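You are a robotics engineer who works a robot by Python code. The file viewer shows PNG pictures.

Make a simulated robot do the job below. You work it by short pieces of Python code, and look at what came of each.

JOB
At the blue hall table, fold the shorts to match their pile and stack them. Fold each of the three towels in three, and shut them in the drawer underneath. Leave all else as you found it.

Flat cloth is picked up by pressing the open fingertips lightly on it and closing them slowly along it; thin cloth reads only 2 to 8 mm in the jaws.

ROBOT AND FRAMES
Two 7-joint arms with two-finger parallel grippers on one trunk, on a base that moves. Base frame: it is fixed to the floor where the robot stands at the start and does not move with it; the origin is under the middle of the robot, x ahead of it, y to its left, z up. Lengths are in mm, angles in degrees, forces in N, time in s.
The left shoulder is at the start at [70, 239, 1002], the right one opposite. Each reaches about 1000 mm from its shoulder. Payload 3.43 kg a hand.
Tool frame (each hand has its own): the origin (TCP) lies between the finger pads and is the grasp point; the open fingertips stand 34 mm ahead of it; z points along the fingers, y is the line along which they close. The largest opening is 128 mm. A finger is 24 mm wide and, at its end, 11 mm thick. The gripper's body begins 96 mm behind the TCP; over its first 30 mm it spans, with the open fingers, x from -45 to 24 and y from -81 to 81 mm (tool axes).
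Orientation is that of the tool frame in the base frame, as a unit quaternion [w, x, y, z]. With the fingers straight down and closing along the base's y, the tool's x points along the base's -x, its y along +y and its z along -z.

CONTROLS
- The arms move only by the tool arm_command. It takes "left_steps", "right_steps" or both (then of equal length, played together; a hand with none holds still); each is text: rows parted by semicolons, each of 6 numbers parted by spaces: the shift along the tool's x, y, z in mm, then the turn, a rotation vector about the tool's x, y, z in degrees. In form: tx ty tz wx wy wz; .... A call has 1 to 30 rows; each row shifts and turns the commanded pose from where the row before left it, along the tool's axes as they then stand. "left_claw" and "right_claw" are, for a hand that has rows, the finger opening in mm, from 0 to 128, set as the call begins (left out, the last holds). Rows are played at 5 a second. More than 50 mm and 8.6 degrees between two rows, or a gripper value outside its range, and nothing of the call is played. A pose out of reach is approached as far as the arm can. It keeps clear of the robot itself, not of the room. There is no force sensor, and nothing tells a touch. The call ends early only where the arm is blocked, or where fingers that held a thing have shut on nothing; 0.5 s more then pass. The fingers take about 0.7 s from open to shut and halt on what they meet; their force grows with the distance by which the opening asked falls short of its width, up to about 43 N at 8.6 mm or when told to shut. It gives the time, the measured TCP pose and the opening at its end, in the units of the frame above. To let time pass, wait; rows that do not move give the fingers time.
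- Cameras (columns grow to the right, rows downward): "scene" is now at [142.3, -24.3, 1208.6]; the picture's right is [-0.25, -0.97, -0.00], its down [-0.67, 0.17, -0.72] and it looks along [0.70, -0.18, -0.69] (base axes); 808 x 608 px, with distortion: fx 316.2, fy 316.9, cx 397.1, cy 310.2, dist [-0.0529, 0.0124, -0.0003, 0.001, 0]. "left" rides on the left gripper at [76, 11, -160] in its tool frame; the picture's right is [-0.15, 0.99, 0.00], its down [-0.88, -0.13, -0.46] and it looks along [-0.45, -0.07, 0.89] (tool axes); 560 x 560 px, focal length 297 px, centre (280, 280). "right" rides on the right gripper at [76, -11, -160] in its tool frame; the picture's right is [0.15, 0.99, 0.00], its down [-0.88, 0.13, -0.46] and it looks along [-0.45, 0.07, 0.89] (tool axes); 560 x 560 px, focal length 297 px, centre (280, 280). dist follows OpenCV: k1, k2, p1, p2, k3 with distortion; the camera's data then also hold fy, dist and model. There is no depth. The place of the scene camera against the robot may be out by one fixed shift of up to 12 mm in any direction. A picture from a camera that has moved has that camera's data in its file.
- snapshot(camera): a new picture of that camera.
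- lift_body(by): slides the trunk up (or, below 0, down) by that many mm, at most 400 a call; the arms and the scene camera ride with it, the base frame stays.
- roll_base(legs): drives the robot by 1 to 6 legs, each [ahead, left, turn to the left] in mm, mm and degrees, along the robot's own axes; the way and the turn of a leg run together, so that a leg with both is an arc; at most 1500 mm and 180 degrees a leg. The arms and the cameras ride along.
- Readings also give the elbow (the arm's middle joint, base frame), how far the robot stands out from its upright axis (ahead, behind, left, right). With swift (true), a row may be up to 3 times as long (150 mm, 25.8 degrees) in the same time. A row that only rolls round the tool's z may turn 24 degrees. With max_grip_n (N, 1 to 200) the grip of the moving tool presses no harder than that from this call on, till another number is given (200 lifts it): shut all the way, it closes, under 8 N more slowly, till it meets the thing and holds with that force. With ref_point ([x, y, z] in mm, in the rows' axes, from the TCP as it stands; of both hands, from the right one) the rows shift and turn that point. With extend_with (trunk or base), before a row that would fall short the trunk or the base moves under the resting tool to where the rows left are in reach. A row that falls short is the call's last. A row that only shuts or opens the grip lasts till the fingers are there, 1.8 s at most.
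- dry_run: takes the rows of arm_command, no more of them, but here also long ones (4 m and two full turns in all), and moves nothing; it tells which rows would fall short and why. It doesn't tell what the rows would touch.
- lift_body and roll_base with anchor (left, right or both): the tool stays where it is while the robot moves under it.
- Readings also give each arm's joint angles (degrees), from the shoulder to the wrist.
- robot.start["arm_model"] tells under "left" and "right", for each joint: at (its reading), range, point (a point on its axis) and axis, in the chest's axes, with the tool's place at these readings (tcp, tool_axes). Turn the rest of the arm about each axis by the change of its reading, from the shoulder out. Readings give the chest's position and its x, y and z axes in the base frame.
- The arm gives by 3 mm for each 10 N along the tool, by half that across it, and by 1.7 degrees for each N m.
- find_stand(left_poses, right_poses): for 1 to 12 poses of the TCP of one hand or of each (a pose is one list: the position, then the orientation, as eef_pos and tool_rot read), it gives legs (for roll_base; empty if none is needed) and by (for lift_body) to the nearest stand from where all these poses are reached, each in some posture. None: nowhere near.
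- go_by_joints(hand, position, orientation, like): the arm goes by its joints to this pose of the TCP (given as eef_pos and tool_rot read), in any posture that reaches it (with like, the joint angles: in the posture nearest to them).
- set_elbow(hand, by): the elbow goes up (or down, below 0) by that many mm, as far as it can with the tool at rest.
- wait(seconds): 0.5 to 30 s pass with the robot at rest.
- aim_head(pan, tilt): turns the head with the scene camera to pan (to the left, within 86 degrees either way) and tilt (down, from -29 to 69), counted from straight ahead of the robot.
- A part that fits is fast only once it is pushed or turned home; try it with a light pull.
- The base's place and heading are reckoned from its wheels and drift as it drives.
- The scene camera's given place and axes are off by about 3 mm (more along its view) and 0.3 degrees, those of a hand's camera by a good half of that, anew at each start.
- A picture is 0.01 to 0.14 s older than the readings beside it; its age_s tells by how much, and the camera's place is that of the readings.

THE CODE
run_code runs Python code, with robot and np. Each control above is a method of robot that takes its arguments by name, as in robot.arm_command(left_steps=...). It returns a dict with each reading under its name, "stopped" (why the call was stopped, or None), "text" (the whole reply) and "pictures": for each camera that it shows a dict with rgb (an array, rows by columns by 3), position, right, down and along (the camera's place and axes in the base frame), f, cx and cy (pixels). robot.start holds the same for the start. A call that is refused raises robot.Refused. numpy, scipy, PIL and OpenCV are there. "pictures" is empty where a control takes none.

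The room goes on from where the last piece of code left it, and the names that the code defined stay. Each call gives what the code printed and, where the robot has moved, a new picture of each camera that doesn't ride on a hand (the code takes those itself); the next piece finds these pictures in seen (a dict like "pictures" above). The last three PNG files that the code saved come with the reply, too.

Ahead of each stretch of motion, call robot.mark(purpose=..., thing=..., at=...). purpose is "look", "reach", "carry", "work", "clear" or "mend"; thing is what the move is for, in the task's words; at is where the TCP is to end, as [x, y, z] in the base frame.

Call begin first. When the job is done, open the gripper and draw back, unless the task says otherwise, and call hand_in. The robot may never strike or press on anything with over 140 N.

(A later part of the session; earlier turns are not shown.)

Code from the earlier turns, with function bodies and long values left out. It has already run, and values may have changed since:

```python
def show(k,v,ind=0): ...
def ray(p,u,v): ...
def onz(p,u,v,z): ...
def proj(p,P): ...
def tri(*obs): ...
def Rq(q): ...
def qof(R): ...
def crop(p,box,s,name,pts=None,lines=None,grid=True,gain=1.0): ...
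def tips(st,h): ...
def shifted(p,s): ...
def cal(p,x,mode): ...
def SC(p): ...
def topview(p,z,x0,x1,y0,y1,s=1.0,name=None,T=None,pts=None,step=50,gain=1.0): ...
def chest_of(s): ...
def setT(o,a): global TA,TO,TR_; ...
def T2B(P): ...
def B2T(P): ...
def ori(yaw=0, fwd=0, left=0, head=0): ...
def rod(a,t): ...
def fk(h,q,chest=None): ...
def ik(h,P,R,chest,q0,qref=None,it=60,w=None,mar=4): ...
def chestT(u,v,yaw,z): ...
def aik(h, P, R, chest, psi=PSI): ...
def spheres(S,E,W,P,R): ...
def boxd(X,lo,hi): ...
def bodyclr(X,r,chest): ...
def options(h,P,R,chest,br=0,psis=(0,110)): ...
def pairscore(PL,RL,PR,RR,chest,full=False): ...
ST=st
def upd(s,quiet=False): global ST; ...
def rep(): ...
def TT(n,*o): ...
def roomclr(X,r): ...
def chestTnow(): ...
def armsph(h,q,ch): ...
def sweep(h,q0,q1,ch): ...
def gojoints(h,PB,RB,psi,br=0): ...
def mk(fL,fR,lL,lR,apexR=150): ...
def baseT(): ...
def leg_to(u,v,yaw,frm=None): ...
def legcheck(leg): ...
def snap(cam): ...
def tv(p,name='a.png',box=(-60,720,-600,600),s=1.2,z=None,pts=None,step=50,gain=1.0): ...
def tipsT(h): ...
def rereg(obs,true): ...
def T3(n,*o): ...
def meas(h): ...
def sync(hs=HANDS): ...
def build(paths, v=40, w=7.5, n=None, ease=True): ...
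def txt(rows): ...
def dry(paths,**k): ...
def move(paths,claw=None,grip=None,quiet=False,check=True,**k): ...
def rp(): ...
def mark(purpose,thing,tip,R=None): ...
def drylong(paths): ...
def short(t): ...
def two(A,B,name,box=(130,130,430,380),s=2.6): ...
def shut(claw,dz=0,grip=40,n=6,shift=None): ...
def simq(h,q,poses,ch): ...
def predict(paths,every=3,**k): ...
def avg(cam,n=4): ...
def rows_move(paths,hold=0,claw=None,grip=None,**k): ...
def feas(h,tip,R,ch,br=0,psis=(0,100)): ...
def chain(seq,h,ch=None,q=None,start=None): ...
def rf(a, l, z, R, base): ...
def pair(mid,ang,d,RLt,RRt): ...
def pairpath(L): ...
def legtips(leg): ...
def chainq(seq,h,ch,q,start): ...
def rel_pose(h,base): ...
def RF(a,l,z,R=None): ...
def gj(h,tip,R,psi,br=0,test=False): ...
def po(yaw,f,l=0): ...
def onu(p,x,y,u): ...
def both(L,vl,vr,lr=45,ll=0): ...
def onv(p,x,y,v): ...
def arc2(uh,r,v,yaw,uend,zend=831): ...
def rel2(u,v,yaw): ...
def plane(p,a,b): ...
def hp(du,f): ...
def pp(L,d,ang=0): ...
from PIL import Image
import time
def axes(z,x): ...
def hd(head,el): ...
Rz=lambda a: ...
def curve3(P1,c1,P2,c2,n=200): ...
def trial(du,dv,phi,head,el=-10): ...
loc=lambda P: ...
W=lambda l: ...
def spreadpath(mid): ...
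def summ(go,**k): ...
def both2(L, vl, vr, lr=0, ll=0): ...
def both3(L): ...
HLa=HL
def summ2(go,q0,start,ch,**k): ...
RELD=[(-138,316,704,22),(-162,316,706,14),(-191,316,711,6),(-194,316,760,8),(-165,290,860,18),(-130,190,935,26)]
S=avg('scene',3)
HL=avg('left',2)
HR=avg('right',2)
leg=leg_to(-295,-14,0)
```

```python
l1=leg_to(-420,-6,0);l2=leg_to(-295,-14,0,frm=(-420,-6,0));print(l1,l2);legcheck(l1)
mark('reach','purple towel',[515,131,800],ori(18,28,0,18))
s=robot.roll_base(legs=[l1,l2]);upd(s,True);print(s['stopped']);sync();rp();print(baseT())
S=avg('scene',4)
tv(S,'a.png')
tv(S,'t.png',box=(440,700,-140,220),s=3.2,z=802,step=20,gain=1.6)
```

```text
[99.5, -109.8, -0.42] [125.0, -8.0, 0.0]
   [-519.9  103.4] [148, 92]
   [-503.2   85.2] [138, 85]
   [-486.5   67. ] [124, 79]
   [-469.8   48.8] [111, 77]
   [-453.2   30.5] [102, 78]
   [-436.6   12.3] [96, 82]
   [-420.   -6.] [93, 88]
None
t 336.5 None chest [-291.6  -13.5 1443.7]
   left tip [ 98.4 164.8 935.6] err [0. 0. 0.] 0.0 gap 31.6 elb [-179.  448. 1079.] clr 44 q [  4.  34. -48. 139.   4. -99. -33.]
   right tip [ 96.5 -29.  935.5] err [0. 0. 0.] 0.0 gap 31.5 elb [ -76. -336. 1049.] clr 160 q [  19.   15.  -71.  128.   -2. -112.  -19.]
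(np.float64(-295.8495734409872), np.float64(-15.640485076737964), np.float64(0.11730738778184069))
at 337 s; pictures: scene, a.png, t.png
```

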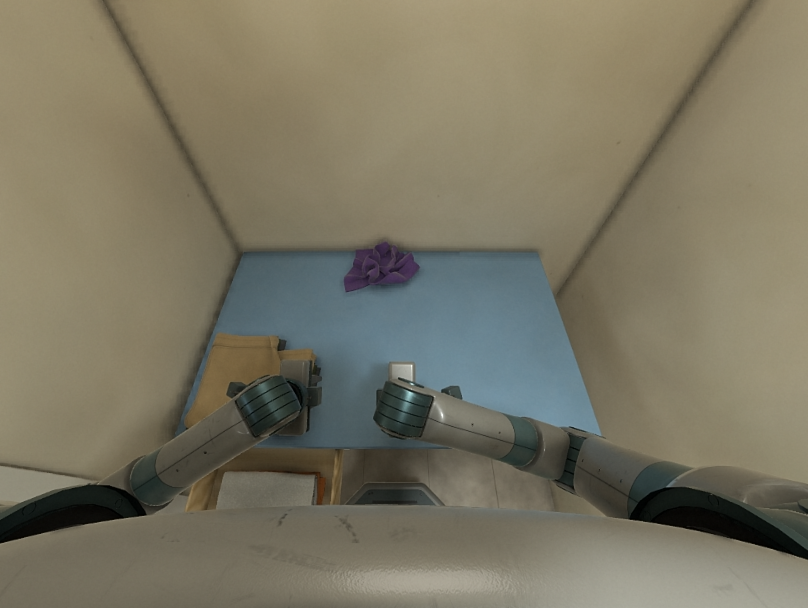

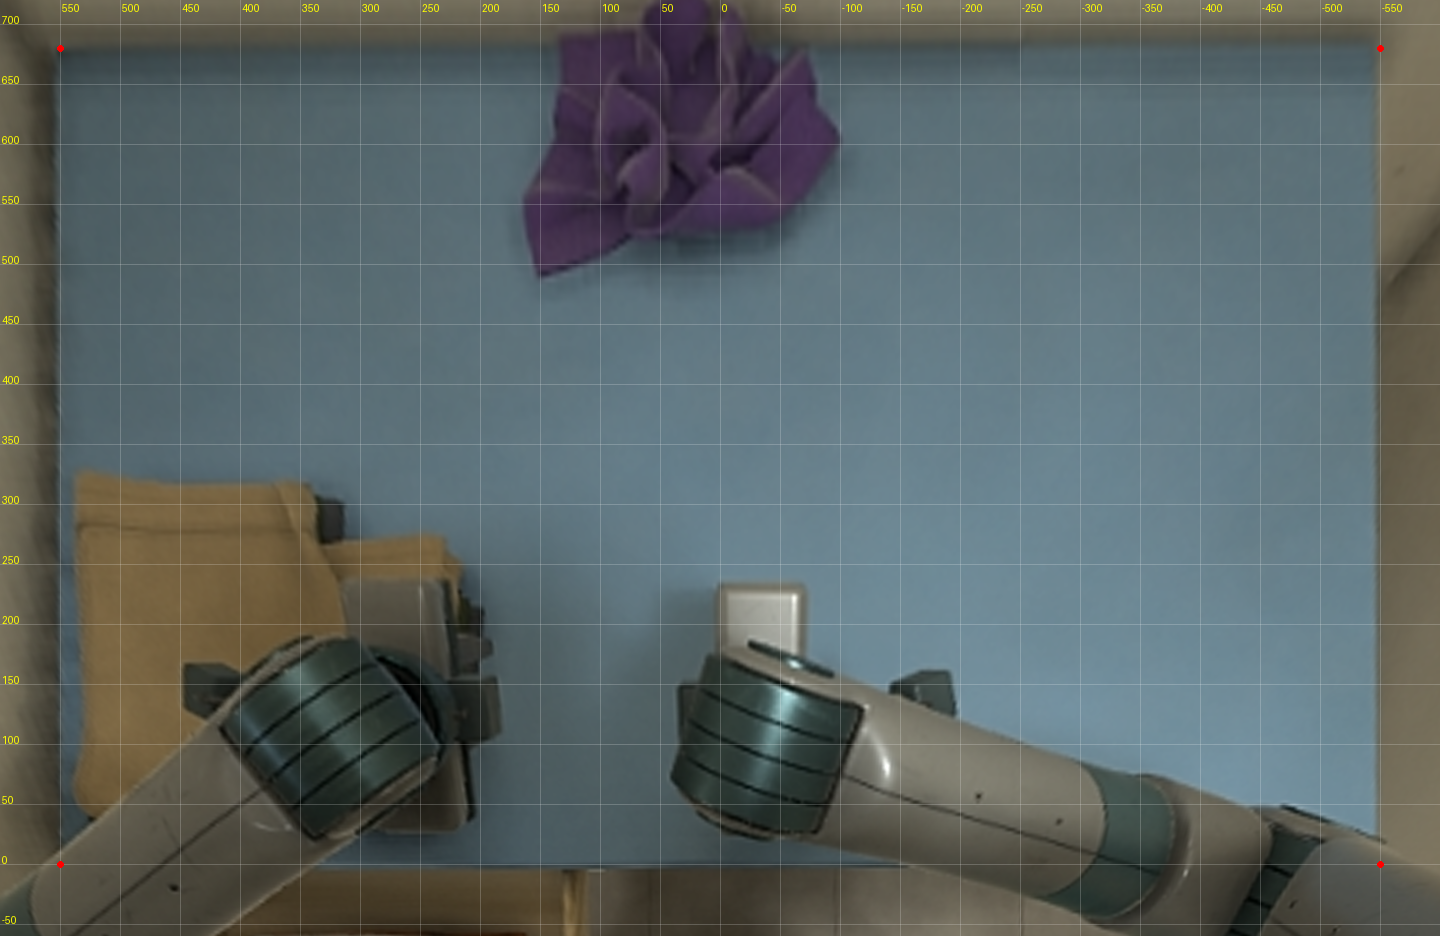

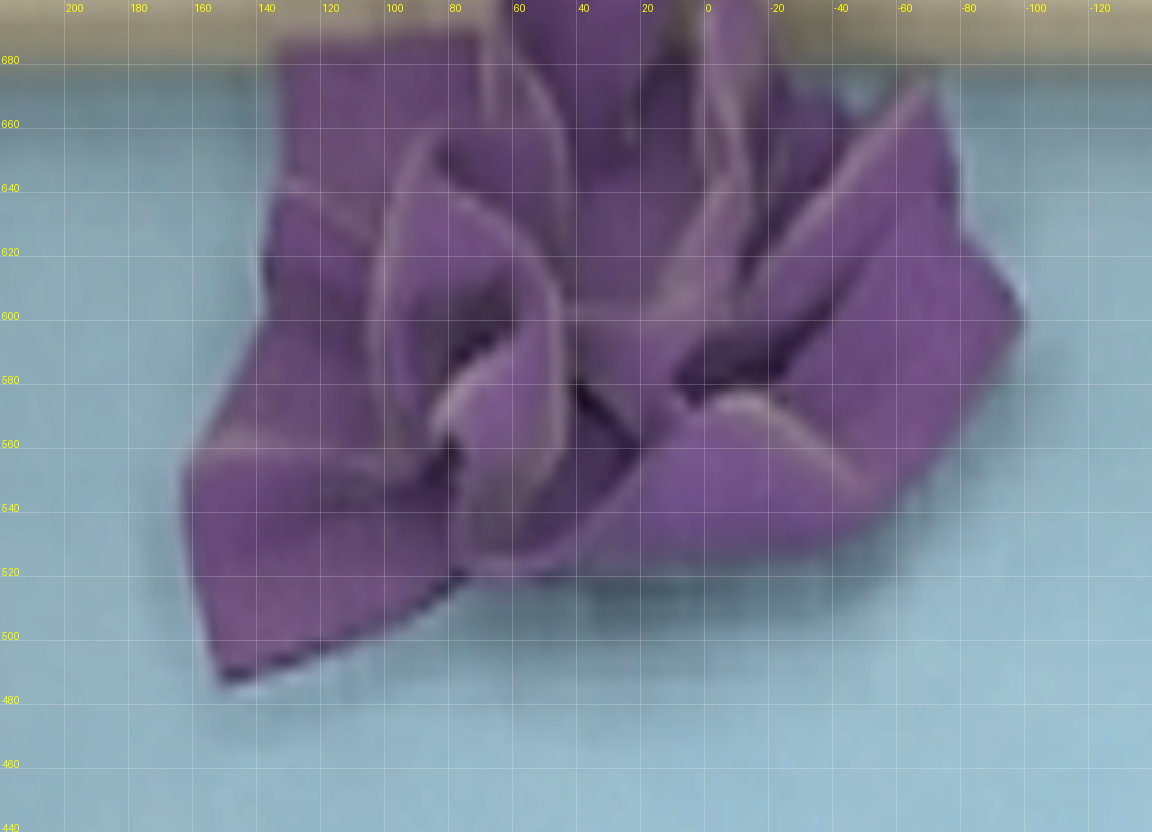

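```python
Rp=ori(16,27,0,16);tp=np.array([514,131,800.]);pre=tp-65*Rp.apply([0,0,1])
go={'left':[([300,150,925],ori(-38,27,0,8)),(pre,Rp)]}
summ(go)
move(go,claw={'left':34})
HL=avg('left',4)
crop(HL,(130,120,430,360),3.6,'hl.png',gain=1.5)
tv(HL,'t.png',box=(440,640,40,220),s=5,z=802,step=10,gain=1.6)
```

```text
left 16 q [ 34.  -7. -13.  59. -12. -70.  32.] elb [  40.  170. 1111.] clr 53 58 mar [ 71.  16. 100.   7. 152.  16. 140.] dq 9.0 e 0
t 341.1 None chest [-288.9  -14.9 1443.7]
   left tip [486.2 123.2 857.5] err [ 0.6  0.3 -0.4] 0.4 gap 34.7 elb [  37.  171. 1107.] clr 194 q [ 33.  -6. -13.  61. -12. -71.  32.]
   right tip [ 97.3 -30.1 935. ] err [ 0.8 -1.  -0.4] 0.2 gap 31.5 elb [ -77. -336. 1048.] clr 158 q [  19.   15.  -71.  128.   -2. -112.  -19.]
at 341 s; pictures: scene, hl.png, t.png
```

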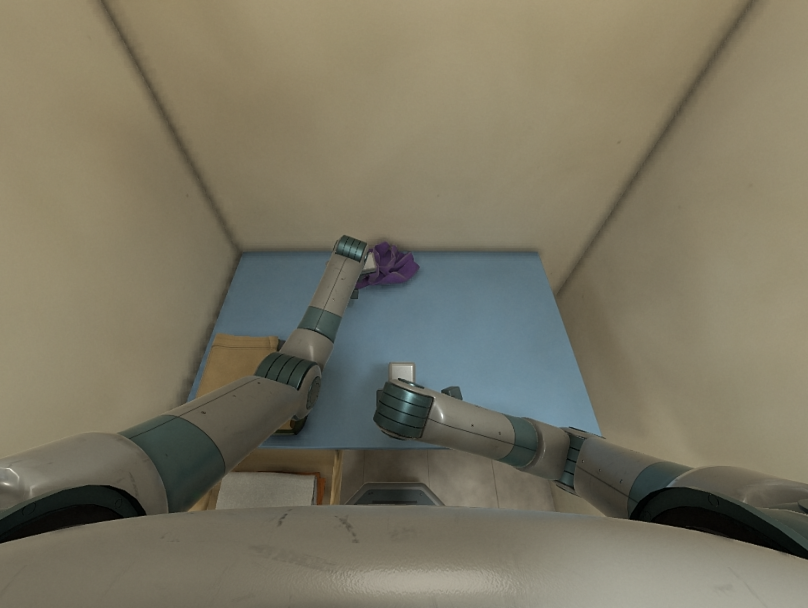

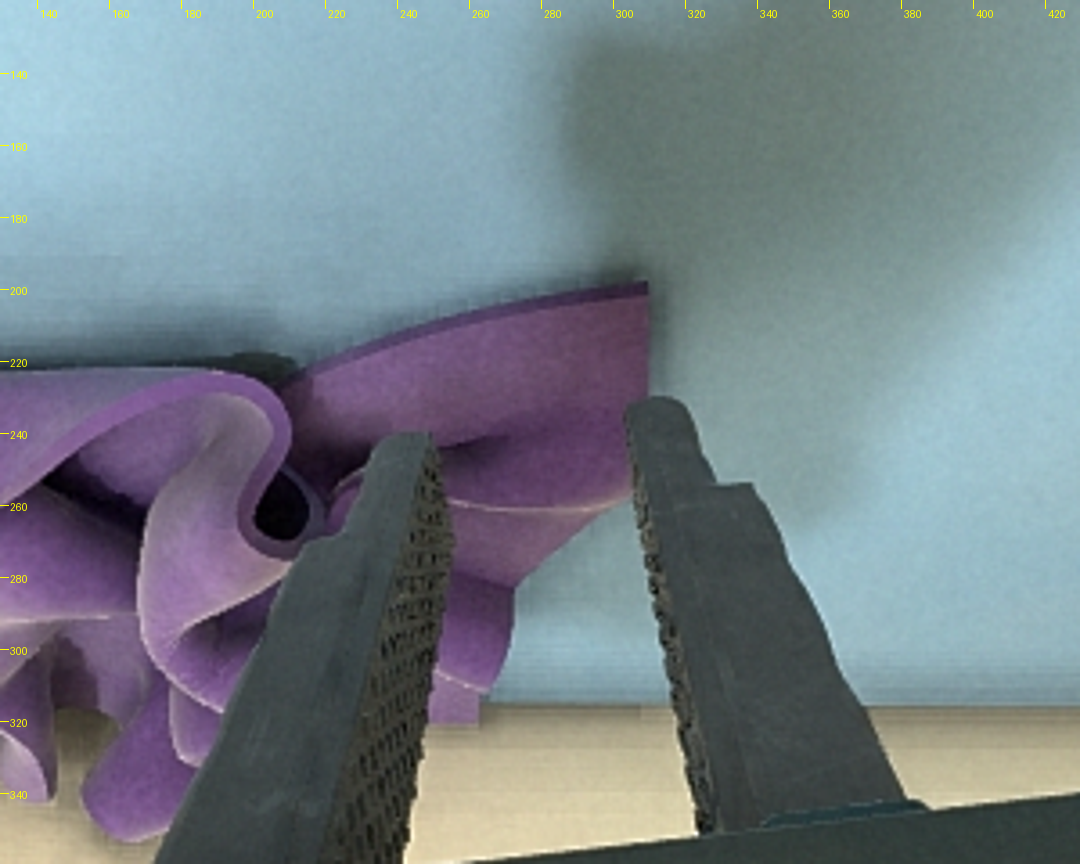

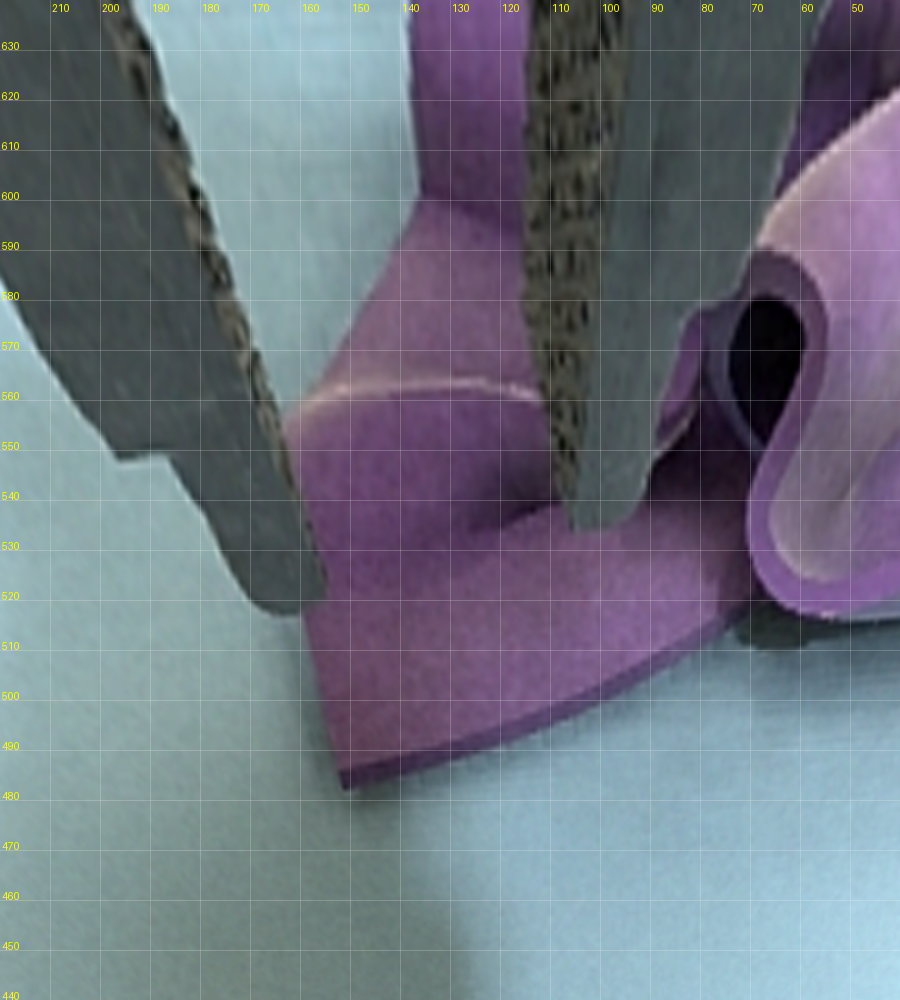

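```python
crop(HLa,(440,40,560,260),5,'a.png',gain=1.8)
T3('corner',(HLa,465.5,112),(HL,309.5,201))
print(B2T(onz(HLa,465.5,112,803)),B2T(onz(HL,309.5,201,803)),B2T(onz(HL,309.5,197.5,798)))
```

```text
corner [483.7 151.7 804. ] [0.2, 0.2]
[483.9 151.8 803. ] [484.6 151.9 803. ] [485.  152.7 798. ]
at 341 s; pictures: a.png
```

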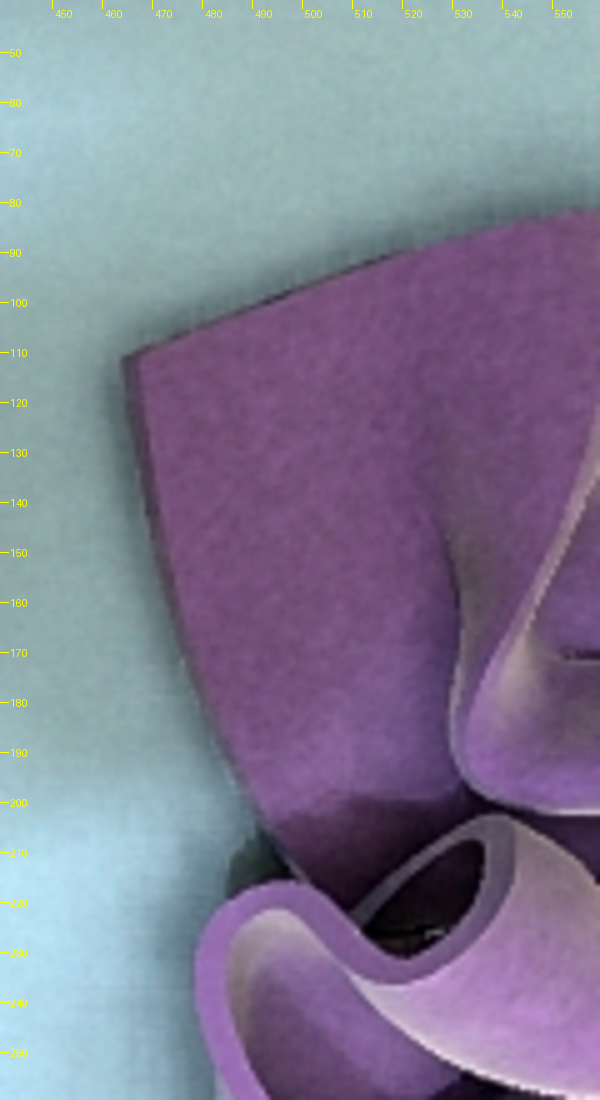

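```python
Rp=ori(14,27,0,14);tp=np.array([511,128,805.])
mark('reach','purple towel',tp,Rp)
move({'left':[(tp+[-3,-1,22],Rp),(tp,Rp)]},v=20)
H1=snap('left')
shut({'left':0},dz=1,grip=30,n=6)
H2=avg('left')
a=crop(H1,(170,160,390,340),3.6,'a.png',gain=1.7);b=crop(H2,(170,160,390,340),3.6,'a.png',gain=1.7);I=Image.new('RGB',(a.size[0]*2,a.size[1]));I.paste(a,(0,0));I.paste(b,(a.size[0],0));I.save('a.png')
```

```text
t 342.8 None chest [-289.8  -15.  1443.7]
   left tip [513.5 127.8 808.4] err [ 2.5 -0.2  3.4] 0.2 gap 33.7 elb [  73.  170. 1138.] clr 165 q [ 40.  -6. -12.  40. -11. -57.  32.]
   right tip [ 97.2 -30.2 935. ] err [ 0.6 -1.1 -0.4] 0.2 gap 31.5 elb [ -77. -336. 1049.] clr 159 q [  19.   15.  -71.  128.   -2. -112.  -19.]
t 344.1 None chest [-289.8  -15.  1443.7]
   left tip [513.7 127.9 808.5] err [ 2.7 -0.1  2.5] 0.2 gap 3.7 elb [  73.  170. 1138.] clr 165 q [ 40.  -6. -12.  40. -11. -57.  32.]
   right tip [ 97.  -30.2 935.2] err [ 0.4 -1.2 -0.2] 0.2 gap 31.5 elb [ -77. -336. 1048.] clr 159 q [  19.   15.  -71.  128.   -2. -112.  -19.]
at 344 s; pictures: scene, a.png
```

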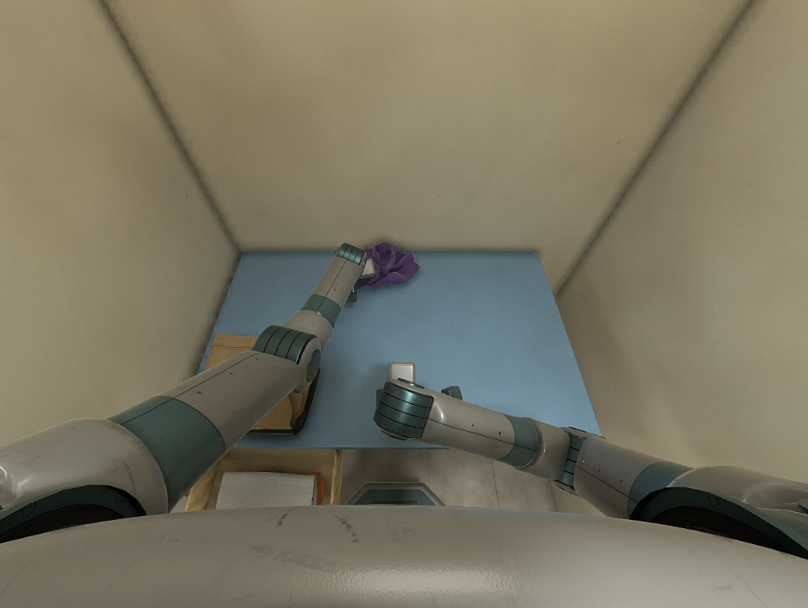

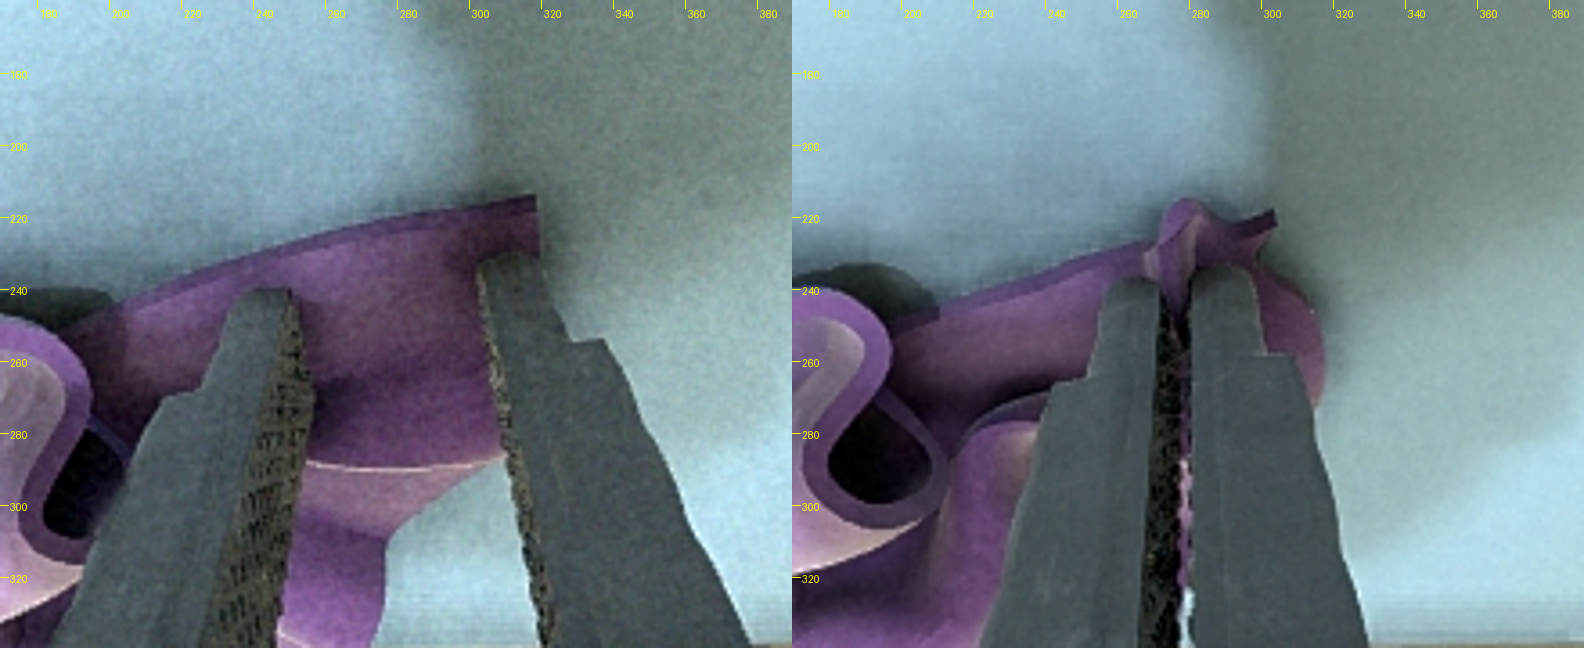

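```python
Rw=axes(hd(80,0),[0.15,-0.1,-1])
for head,yaw,f in[(-45,-150,60),(-60,-135,60),(-60,-150,60),(-75,-120,60),(-30,-170,60)]:
    Re=Rz(head)*po(yaw,f)
    go={'left':[([500,125,900],ori(-10,30,0,10)),([450,115,1070],Rz(head*0.15)*po(yaw*0.45,42)),([405,100,1220],Rz(head*0.55)*po(yaw*0.78,54)),([385,85,1305],Re)]}
    print(head,yaw,'flap side',Re.apply([0,1,0]).round(2),'ridge',Re.apply([-0.89,0,0.45]).round(2));summ(go)
```

```text
-45 -150 flap side [-0.4 -0.8  0.4] ridge [-0.3 -0.3 -0.9]
   left 28 q [  61.   46.  -52.  120.   60.  -57. -128.] elb [  60.  519. 1310.] clr -26 86 mar [ 98.  17.  95.  21. 104.  30.  44.] dq 9.0 e 0
-60 -135 flap side [-0.4 -0.7  0.6] ridge [-0.5 -0.4 -0.8]
   left 28 q [  58.   45.  -44.  110.   82.  -58. -142.] elb [  61.  510. 1293.] clr -18 86 mar [ 98.  17. 103.  25.  82.  30.  30.] dq 10.0 e 0
-60 -150 flap side [-0.6 -0.7  0.4] ridge [-0.4 -0.2 -0.9]
   left 30 q [  61.   47.  -50.  110.   84.  -54. -157.] elb [  59.  521. 1313.] clr -29 86 mar [98. 17. 97. 25. 80. 31. 15.] dq 11.0 e 0
-75 -120 flap side [-0.4 -0.6  0.8] ridge [-0.7 -0.4 -0.6]
   left 28 q [  56.   38.  -36.   98.   96.  -71. -151.] elb [  81.  476. 1273.] clr 3 86 mar [ 98.  17. 111.  28.  68.  31.  21.] dq 10.0 e 0
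-30 -170 flap side [-0.4 -0.9  0.1] ridge [-0.1 -0.1 -1. ]
   left 29 q [  66.   44.  -60.  127.   40.  -68. -122.] elb [  82.  504. 1325.] clr -11 86 mar [ 99.  17.  87.  17. 124.  28.  50.] dq 10.0 e 0
at 344 s; pictures: none, as the robot has not moved
```

```python
def liftp(head,yaw,f,E,fr=(0.45,0.78),hr=(0.15,0.55),f1=(42,54)):
    E=np.array(E,float);P0=np.array([505,125,900.])
    return {'left':[(P0,ori(-10,30,0,10)),([*(P0[:2]*0.7+E[:2]*0.3),1070],Rz(head*hr[0])*po(yaw*fr[0],f1[0])),([*(P0[:2]*0.3+E[:2]*0.7),1220],Rz(head*hr[1])*po(yaw*fr[1],f1[1])),(E,Rz(head)*po(yaw,f))]}
for head,yaw,f,E in[(-45,-150,60,(450,20,1300)),(-60,-135,60,(440,10,1300)),(-60,-150,60,(440,0,1300)),(-45,-150,60,(480,40,1300))]:
  for fr,hr,f1 in[((0.45,0.78),(0.15,0.55),(42,54)),((0.7,1.0),(0.0,0.2),(36,50)),((0.3,0.6),(0.5,0.9),(40,50))]:
    print(head,yaw,E,fr,hr);summ(liftp(head,yaw,f,E,fr,hr,f1))
```

```text
-45 -150 (450, 20, 1300) (0.45, 0.78) (0.15, 0.55)
   left 28 q [  66.   35.  -57.  108.   56.  -56. -129.] elb [ 117.  453. 1313.] clr 40 88 mar [100.  17.  90.  34. 108.  33.  43.] dq 9.0 e 0
-45 -150 (450, 20, 1300) (0.7, 1.0) (0.0, 0.2)
   left 29 q [  64.   34.  -54.  108.   56.  -57. -131.] elb [ 116.  447. 1302.] clr 46 88 mar [101.  17.  89.  33. 108.  26.  41.] dq 9.0 e 0
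-45 -150 (450, 20, 1300) (0.3, 0.6) (0.5, 0.9)
   left 29 q [  60.   32.  -48.  108.   55.  -62. -134.] elb [ 115.  432. 1277.] clr 61 88 mar [100.  17.  99.  36. 109.  35.  38.] dq 9.0 e 0
-60 -135 (440, 10, 1300) (0.45, 0.78) (0.15, 0.55)
   left 28 q [  63.   34.  -50.  100.   77.  -56. -142.] elb [ 117.  442. 1296.] clr 50 88 mar [100.  17.  97.  36.  87.  33.  30.] dq 10.0 e 0
-60 -135 (440, 10, 1300) (0.7, 1.0) (0.0, 0.2)
   left 29 q [  63.   33.  -49.  100.   76.  -57. -142.] elb [ 117.  439. 1292.] clr 53 88 mar [101.  17.  93.  33.  88.  25.  30.] dq 11.0 e 0
-60 -135 (440, 10, 1300) (0.3, 0.6) (0.5, 0.9)
   left 28 q [  56.   27.  -37.  100.   71.  -67. -145.] elb [ 115.  405. 1250.] clr 88 88 mar [100.  17. 110.  43.  93.  36.  27.] dq 9.0 e 0
-60 -150 (440, 0, 1300) (0.45, 0.78) (0.15, 0.55)
   left 30 q [  67.   35.  -56.  100.   78.  -52. -154.] elb [ 122.  447. 1316.] clr 45 88 mar [100.  17.  91.  36.  86.  34.  18.] dq 10.0 e 0
-60 -150 (440, 0, 1300) (0.7, 1.0) (0.0, 0.2)
   left 31 q [  66.   34.  -55.  100.   77.  -53. -155.] elb [ 122.  445. 1312.] clr 48 88 mar [101.  17.  88.  34.  87.  26.  17.] dq 12.0 e 0
-60 -150 (440, 0, 1300) (0.3, 0.6) (0.5, 0.9)
   left 30 q [  58.   28.  -41.  100.   72.  -64. -158.] elb [ 119.  410. 1262.] clr 83 88 mar [100.  17. 106.  43.  92.  36.  14.] dq 9.0 e 0
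-45 -150 (480, 40, 1300) (0.45, 0.78) (0.15, 0.55)
   left 28 q [  67.   36.  -57.  102.   61.  -53. -136.] elb [ 118.  454. 1317.] clr 39 88 mar [101.  17.  90.  38. 103.  34.  36.] dq 9.0 e 0
-45 -150 (480, 40, 1300) (0.7, 1.0) (0.0, 0.2)
   left 29 q [  65.   35.  -54.  102.   61.  -55. -137.] elb [ 117.  449. 1308.] clr 44 88 mar [101.  17.  90.  38. 103.  28.  35.] dq 10.0 e 0
-45 -150 (480, 40, 1300) (0.3, 0.6) (0.5, 0.9)
   left 29 q [  61.   32.  -46.  102.   59.  -60. -140.] elb [ 116.  431. 1280.] clr 62 88 mar [100.  17. 101.  42. 105.  36.  32.] dq 9.0 e 0
at 344 s; pictures: none, as the robot has not moved
```

```python
go=liftp(-55,-140,60,(430,15,1300),(0.3,0.6),(0.5,0.9),(40,50))
go['right']=[([130,-70,965],ori(78,38)),([225,-150,1025],axes(hd(12,-22),[-0.2,-0.8,-0.55])),([310,-185,1065],axes(hd(45,-3),[0.3,-0.35,-0.9])),([365,-190,1085],axes(hd(75,4),[0.15,-0.1,-1]))]
summ(go)
o=build(go);print(short(robot.dry_run(**{h+'_steps':txt(o[h][0][:30]) for h in o})['text']))
```

```text
left 28 q [  57.   30.  -41.  106.   66.  -65. -140.] elb [ 108.  423. 1255.] clr 70 88 mar [100.  17. 106.  38.  98.  35.  32.] dq 9.0 e 0
   right 28 q [ 32.  40. -44.  69. -26.  62.  62.] elb [ -22. -512. 1166.] clr 55 48 mar [ 71.  39.  76.   8. 128.   4. 110.] dq 10.0 e 0
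   dist [455, 444, 434, 424, 414, 405, 395, 385, 376, 367, 359, 351, 344, 337, 331, 326, 322, 318, 315, 312, 310, 308, 307, 306, 305, 305, 304, 304]
every row is in reach
at 344 s; pictures: scene
```

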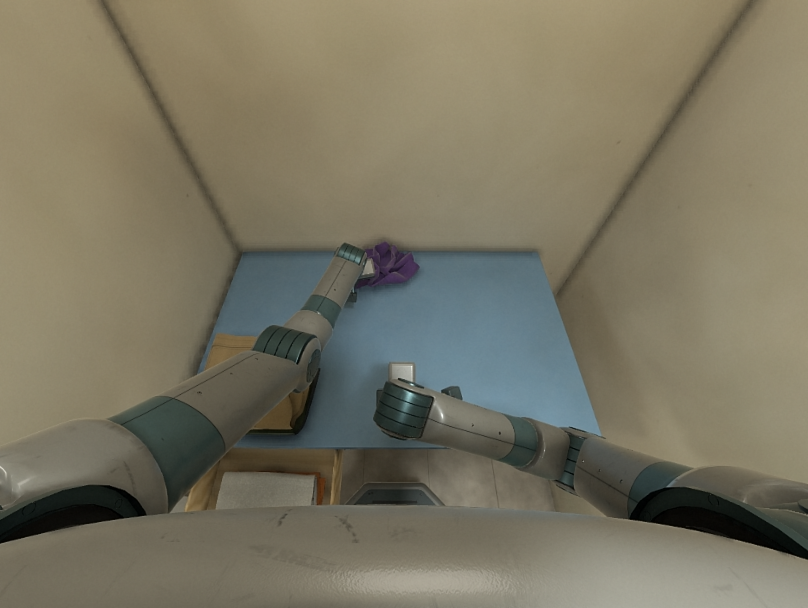

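```python
for i,dv in enumerate((10,25,25,18)): go['right'][i][0][1]+=dv
mark('carry','purple towel',*go['left'][-1])
move(go,grip=40)
```

```text
t 351.1 None chest [-287.5  -15.3 1443.8]
   left tip [ 430.9   14.5 1299.8] err [ 0.9 -0.5 -0.2] 0.2 gap 3.2 elb [ 106.  427. 1257.] clr 66 q [  57.   31.  -41.  107.   66.  -64. -139.]
   right tip [ 366.2 -171.9 1083.6] err [ 1.2  0.1 -1.4] 0.1 gap 31.5 elb [ -19. -514. 1169.] clr 117 q [ 33.  40. -47.  71. -24.  58.  61.]
at 351 s; pictures: scene
```

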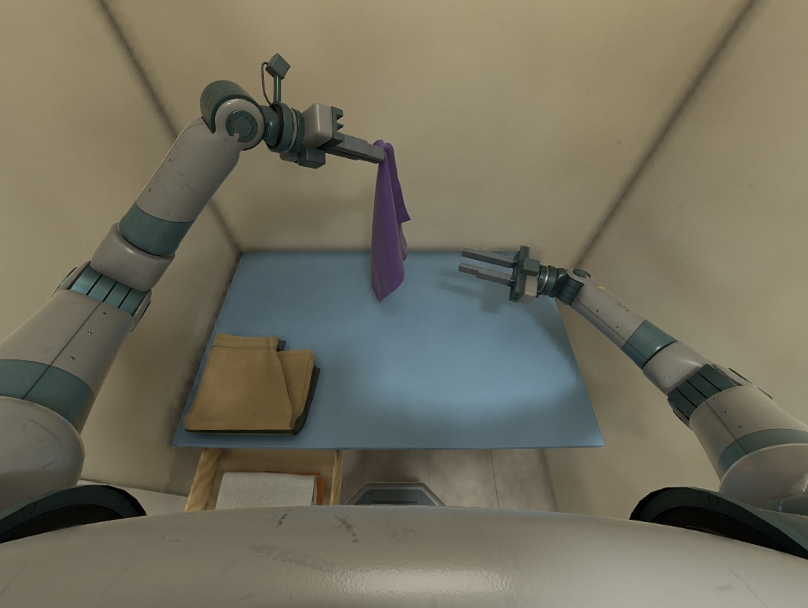

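```python
time.sleep(2.5)
S=snap('scene');HL=snap('left');HR=snap('right')
crop(S,(320,110,480,320),5,'s.png',gain=1.6)
crop(HR,(60,0,500,380),2.6,'hr.png',gain=1.3)
crop(HL,(0,0,560,400),2,'hl.png',gain=1.3)
```

```text
at 355 s; pictures: s.png, hr.png, hl.png
```

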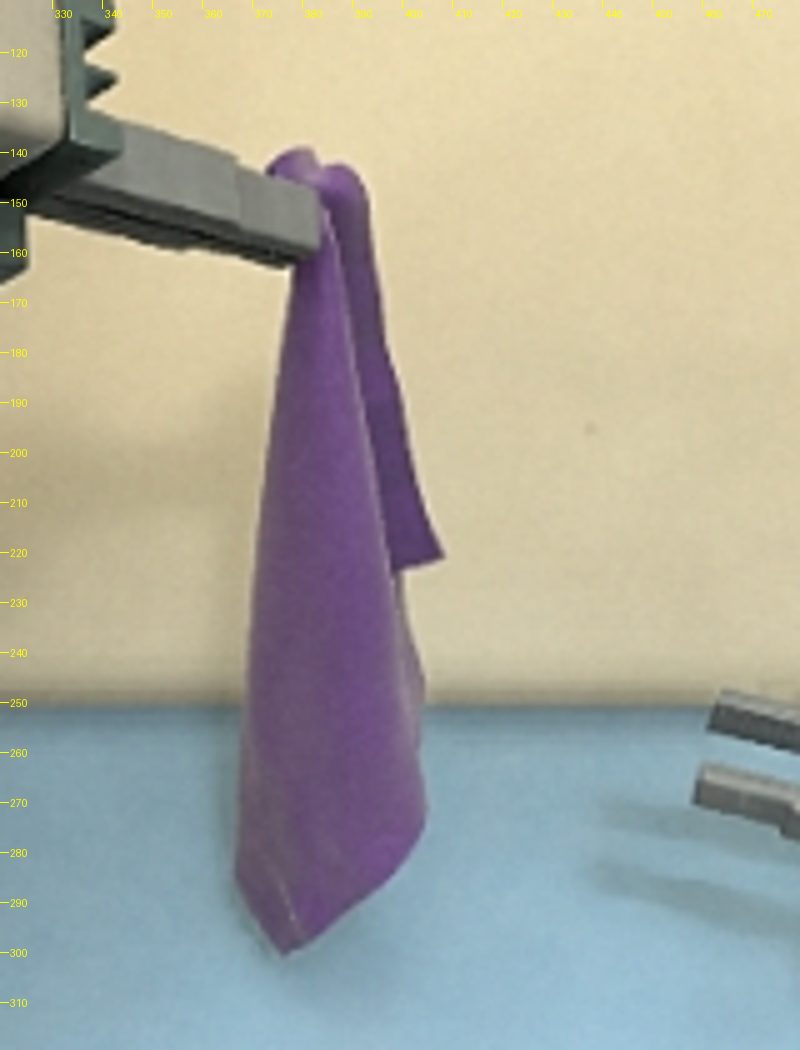

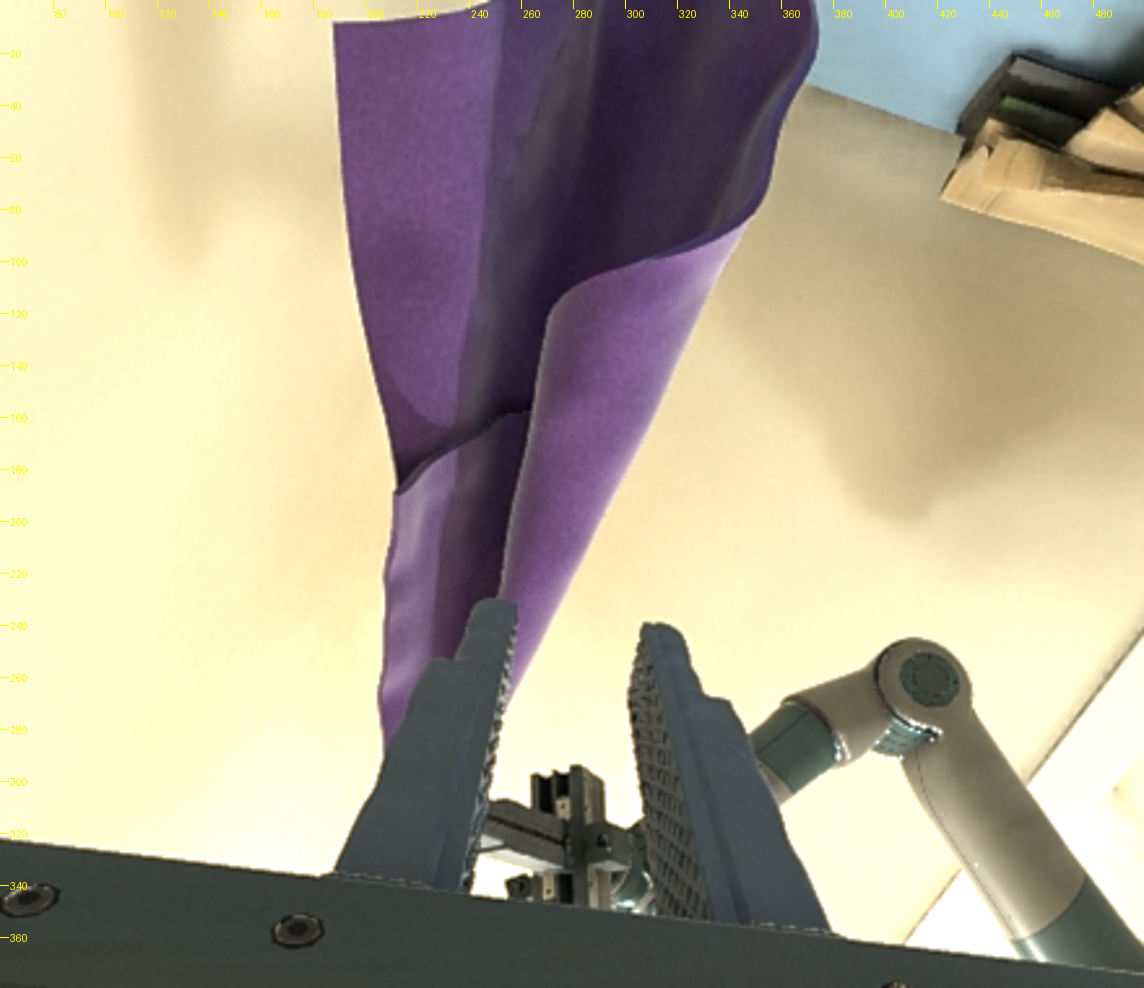

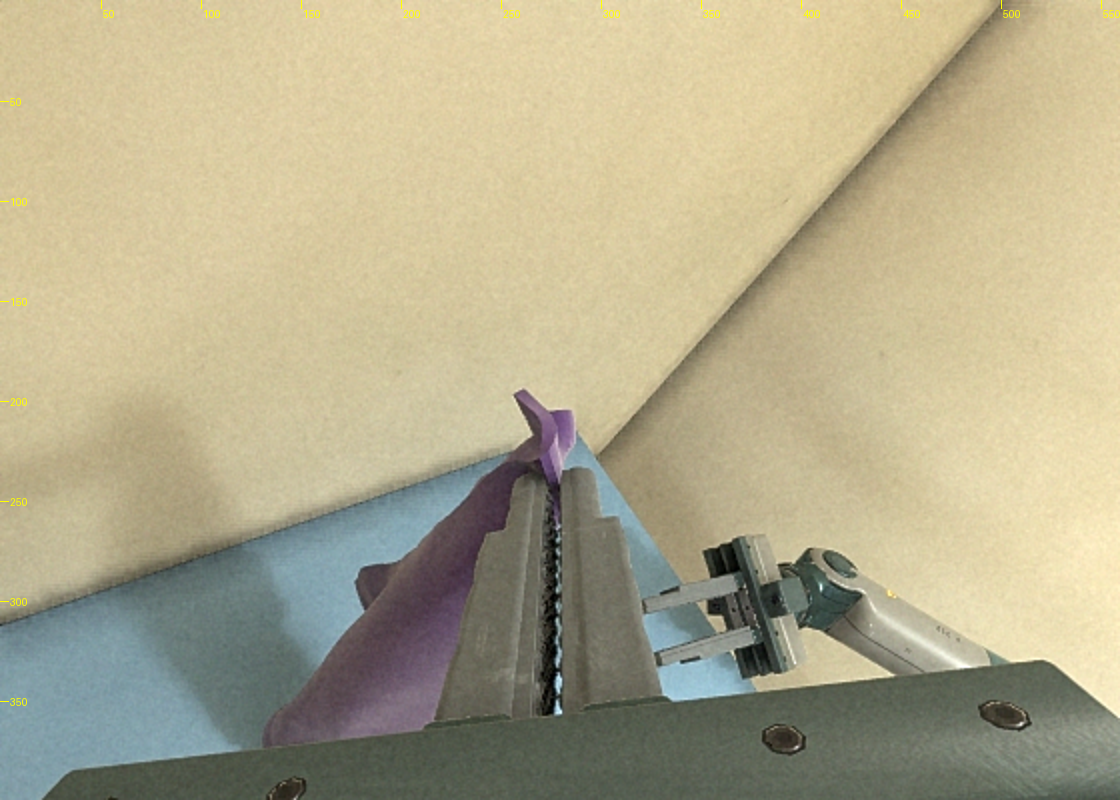

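```python
S=avg('scene');HL=avg('left');HR=avg('right')
A=meas('left')[0]
B=T3('B',(HR,212,189),(S,408,221));print(np.linalg.norm(B-A))
crop(HL,(230,180,310,280),9,'hl.png',gain=1.5)
crop(HR,(180,90,320,310),5,'hr.png',gain=1.6)
crop(S,(365,130,420,240),10,'s.png',gain=1.8)
```

```text
B [ 478.3  -48.9 1102.3] [0.7, 0.7]
212.7905674626738
at 357 s; pictures: hl.png, hr.png, s.png
```

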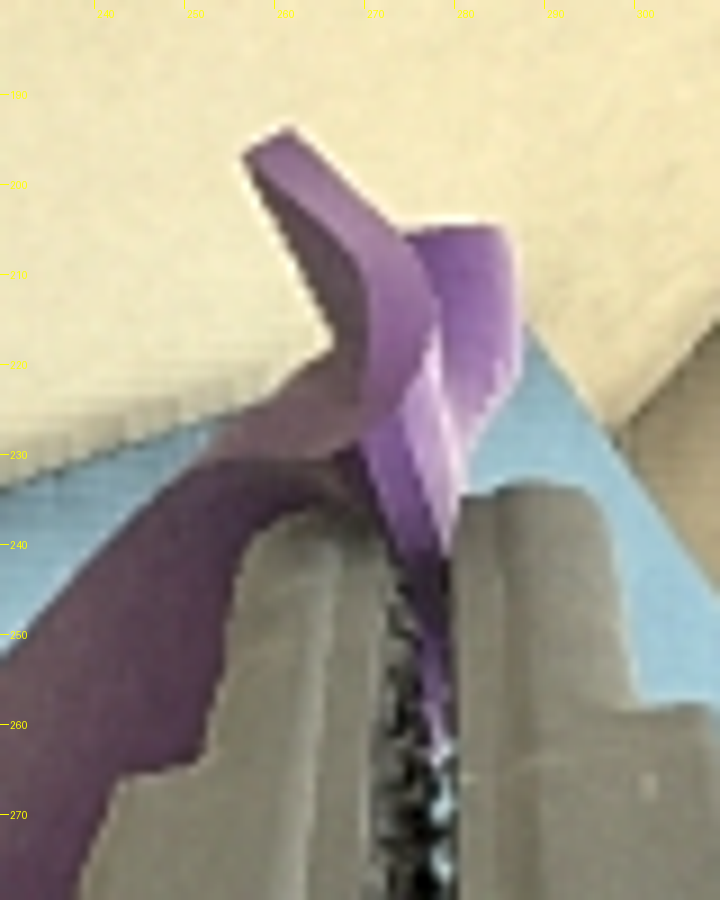

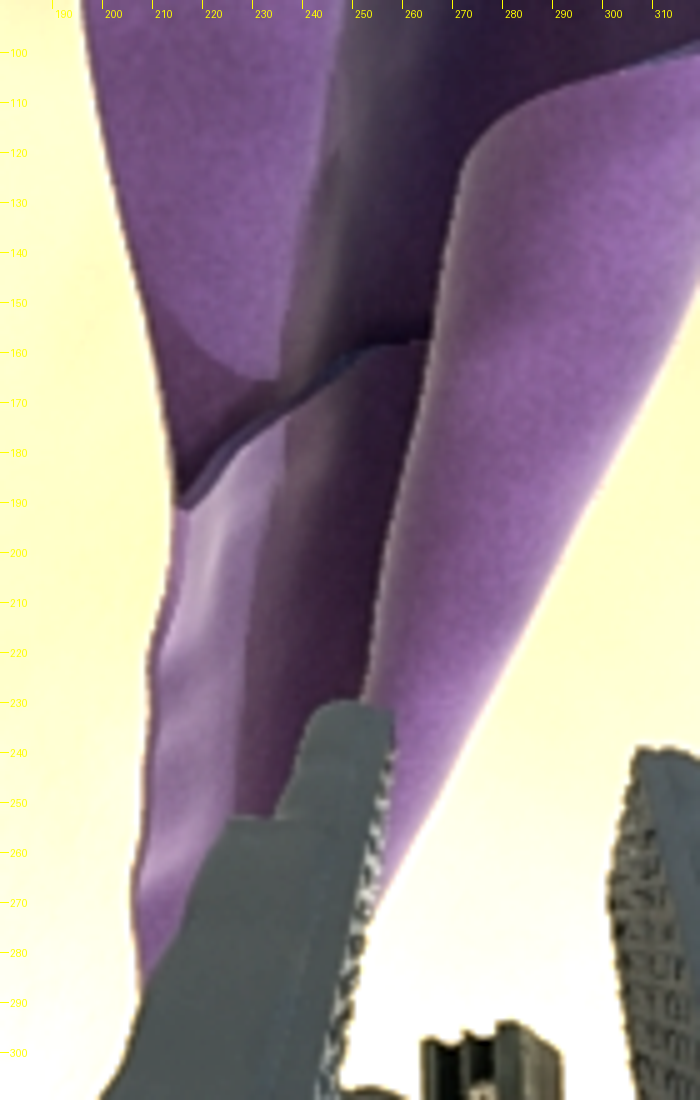

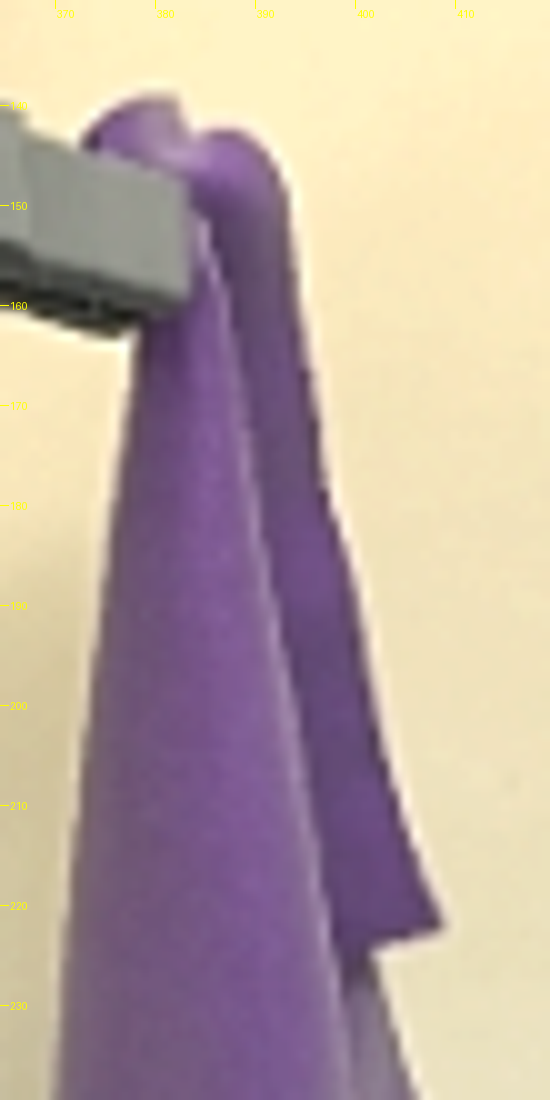

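```python
B=T3('B',(HR,215,191),(S,408.5,222))
E=curve3(HR,[(220,186),(225,180),(232,175),(238,171)],S,[(408.5,222),(401,224),(394,227)])
E2=curve3(HR,[(212,215),(209,240),(207,268)],S,[(408.5,222),(404,210),(400,190),(397,178),(394,160)])
T3('D',(HR,188,8),(S,404,247))
T3('front roll',(HR,274,118),(S,398,232))
```

```text
B [ 473.9  -50.1 1102.7] [0.7, 0.7]
(220, 186) [405. 223.] [ 474.  -41. 1099.] [0.0, 0.0]
(225, 180) [400. 224.] [ 474.  -29. 1094.] [0.0, 0.0]
(232, 175) [395. 226.] [ 472.  -16. 1089.] [0.0, 0.0]
(238, 171) [394. 227.] [ 470.  -12. 1085.] [3.1, 3.1]
(212, 215) [404. 210.] [ 477.  -38. 1137.] [0.0, 0.0]
(209, 240) [401. 197.] [ 477.  -31. 1174.] [0.1, 0.1]
(207, 268) [397. 179.] [ 476.  -21. 1221.] [0.0, 0.0]
D [538.2 -42.5 955.5] [0.5, 0.5]
front roll [ 462.9  -16.5 1038.9] [30.8, 30.8]
at 357 s; pictures: none, as the robot has not moved
```

```python
upv=np.array([0.03,0.2,0.98]);Rg=axes(hd(86,-14),-upv);print(Rg.as_matrix().round(2))
pre=B-45*Rg.apply([0,0,1])+14*upv
go={'right':[(pre,Rg)]};summ(go)
mark('reach','purple towel',B+44*Rg.apply([0,0,1])+17*upv,Rg)
move(go,claw={'right':32},v=30)
S=avg('scene',3);HR=avg('right',3)
crop(HR,(200,130,360,330),5,'hr.png',gain=1.6)
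crop(S,(365,180,465,260),10,'s.png',gain=1.8)
```

```text
[[-0.  -1.   0.1]
 [-0.2  0.1  1. ]
 [-1.   0.  -0.2]]
   right 5 q [ 61.  28. -66.  48. -37.  67.  86.] elb [ 131. -424. 1264.] clr 122 231 mar [102.  51.  81.  46. 127.  48.  86.] dq 8.0 e 0
t 358.8 None chest [-286.8  -14.8 1443.8]
   left tip [ 430.6   14.8 1300. ] err [ 0.6 -0.2  0. ] 0.3 gap 3.2 elb [ 106.  427. 1257.] clr 65 q [  57.   31.  -41.  107.   66.  -64. -139.]
   right tip [ 472.7  -90.2 1126.2] err [ 1.4  0.6 -1.1] 0.3 gap 31.5 elb [ 127. -426. 1265.] clr 142 q [ 61.  28. -66.  49. -37.  66.  86.]
at 359 s; pictures: scene, hr.png, s.png
```

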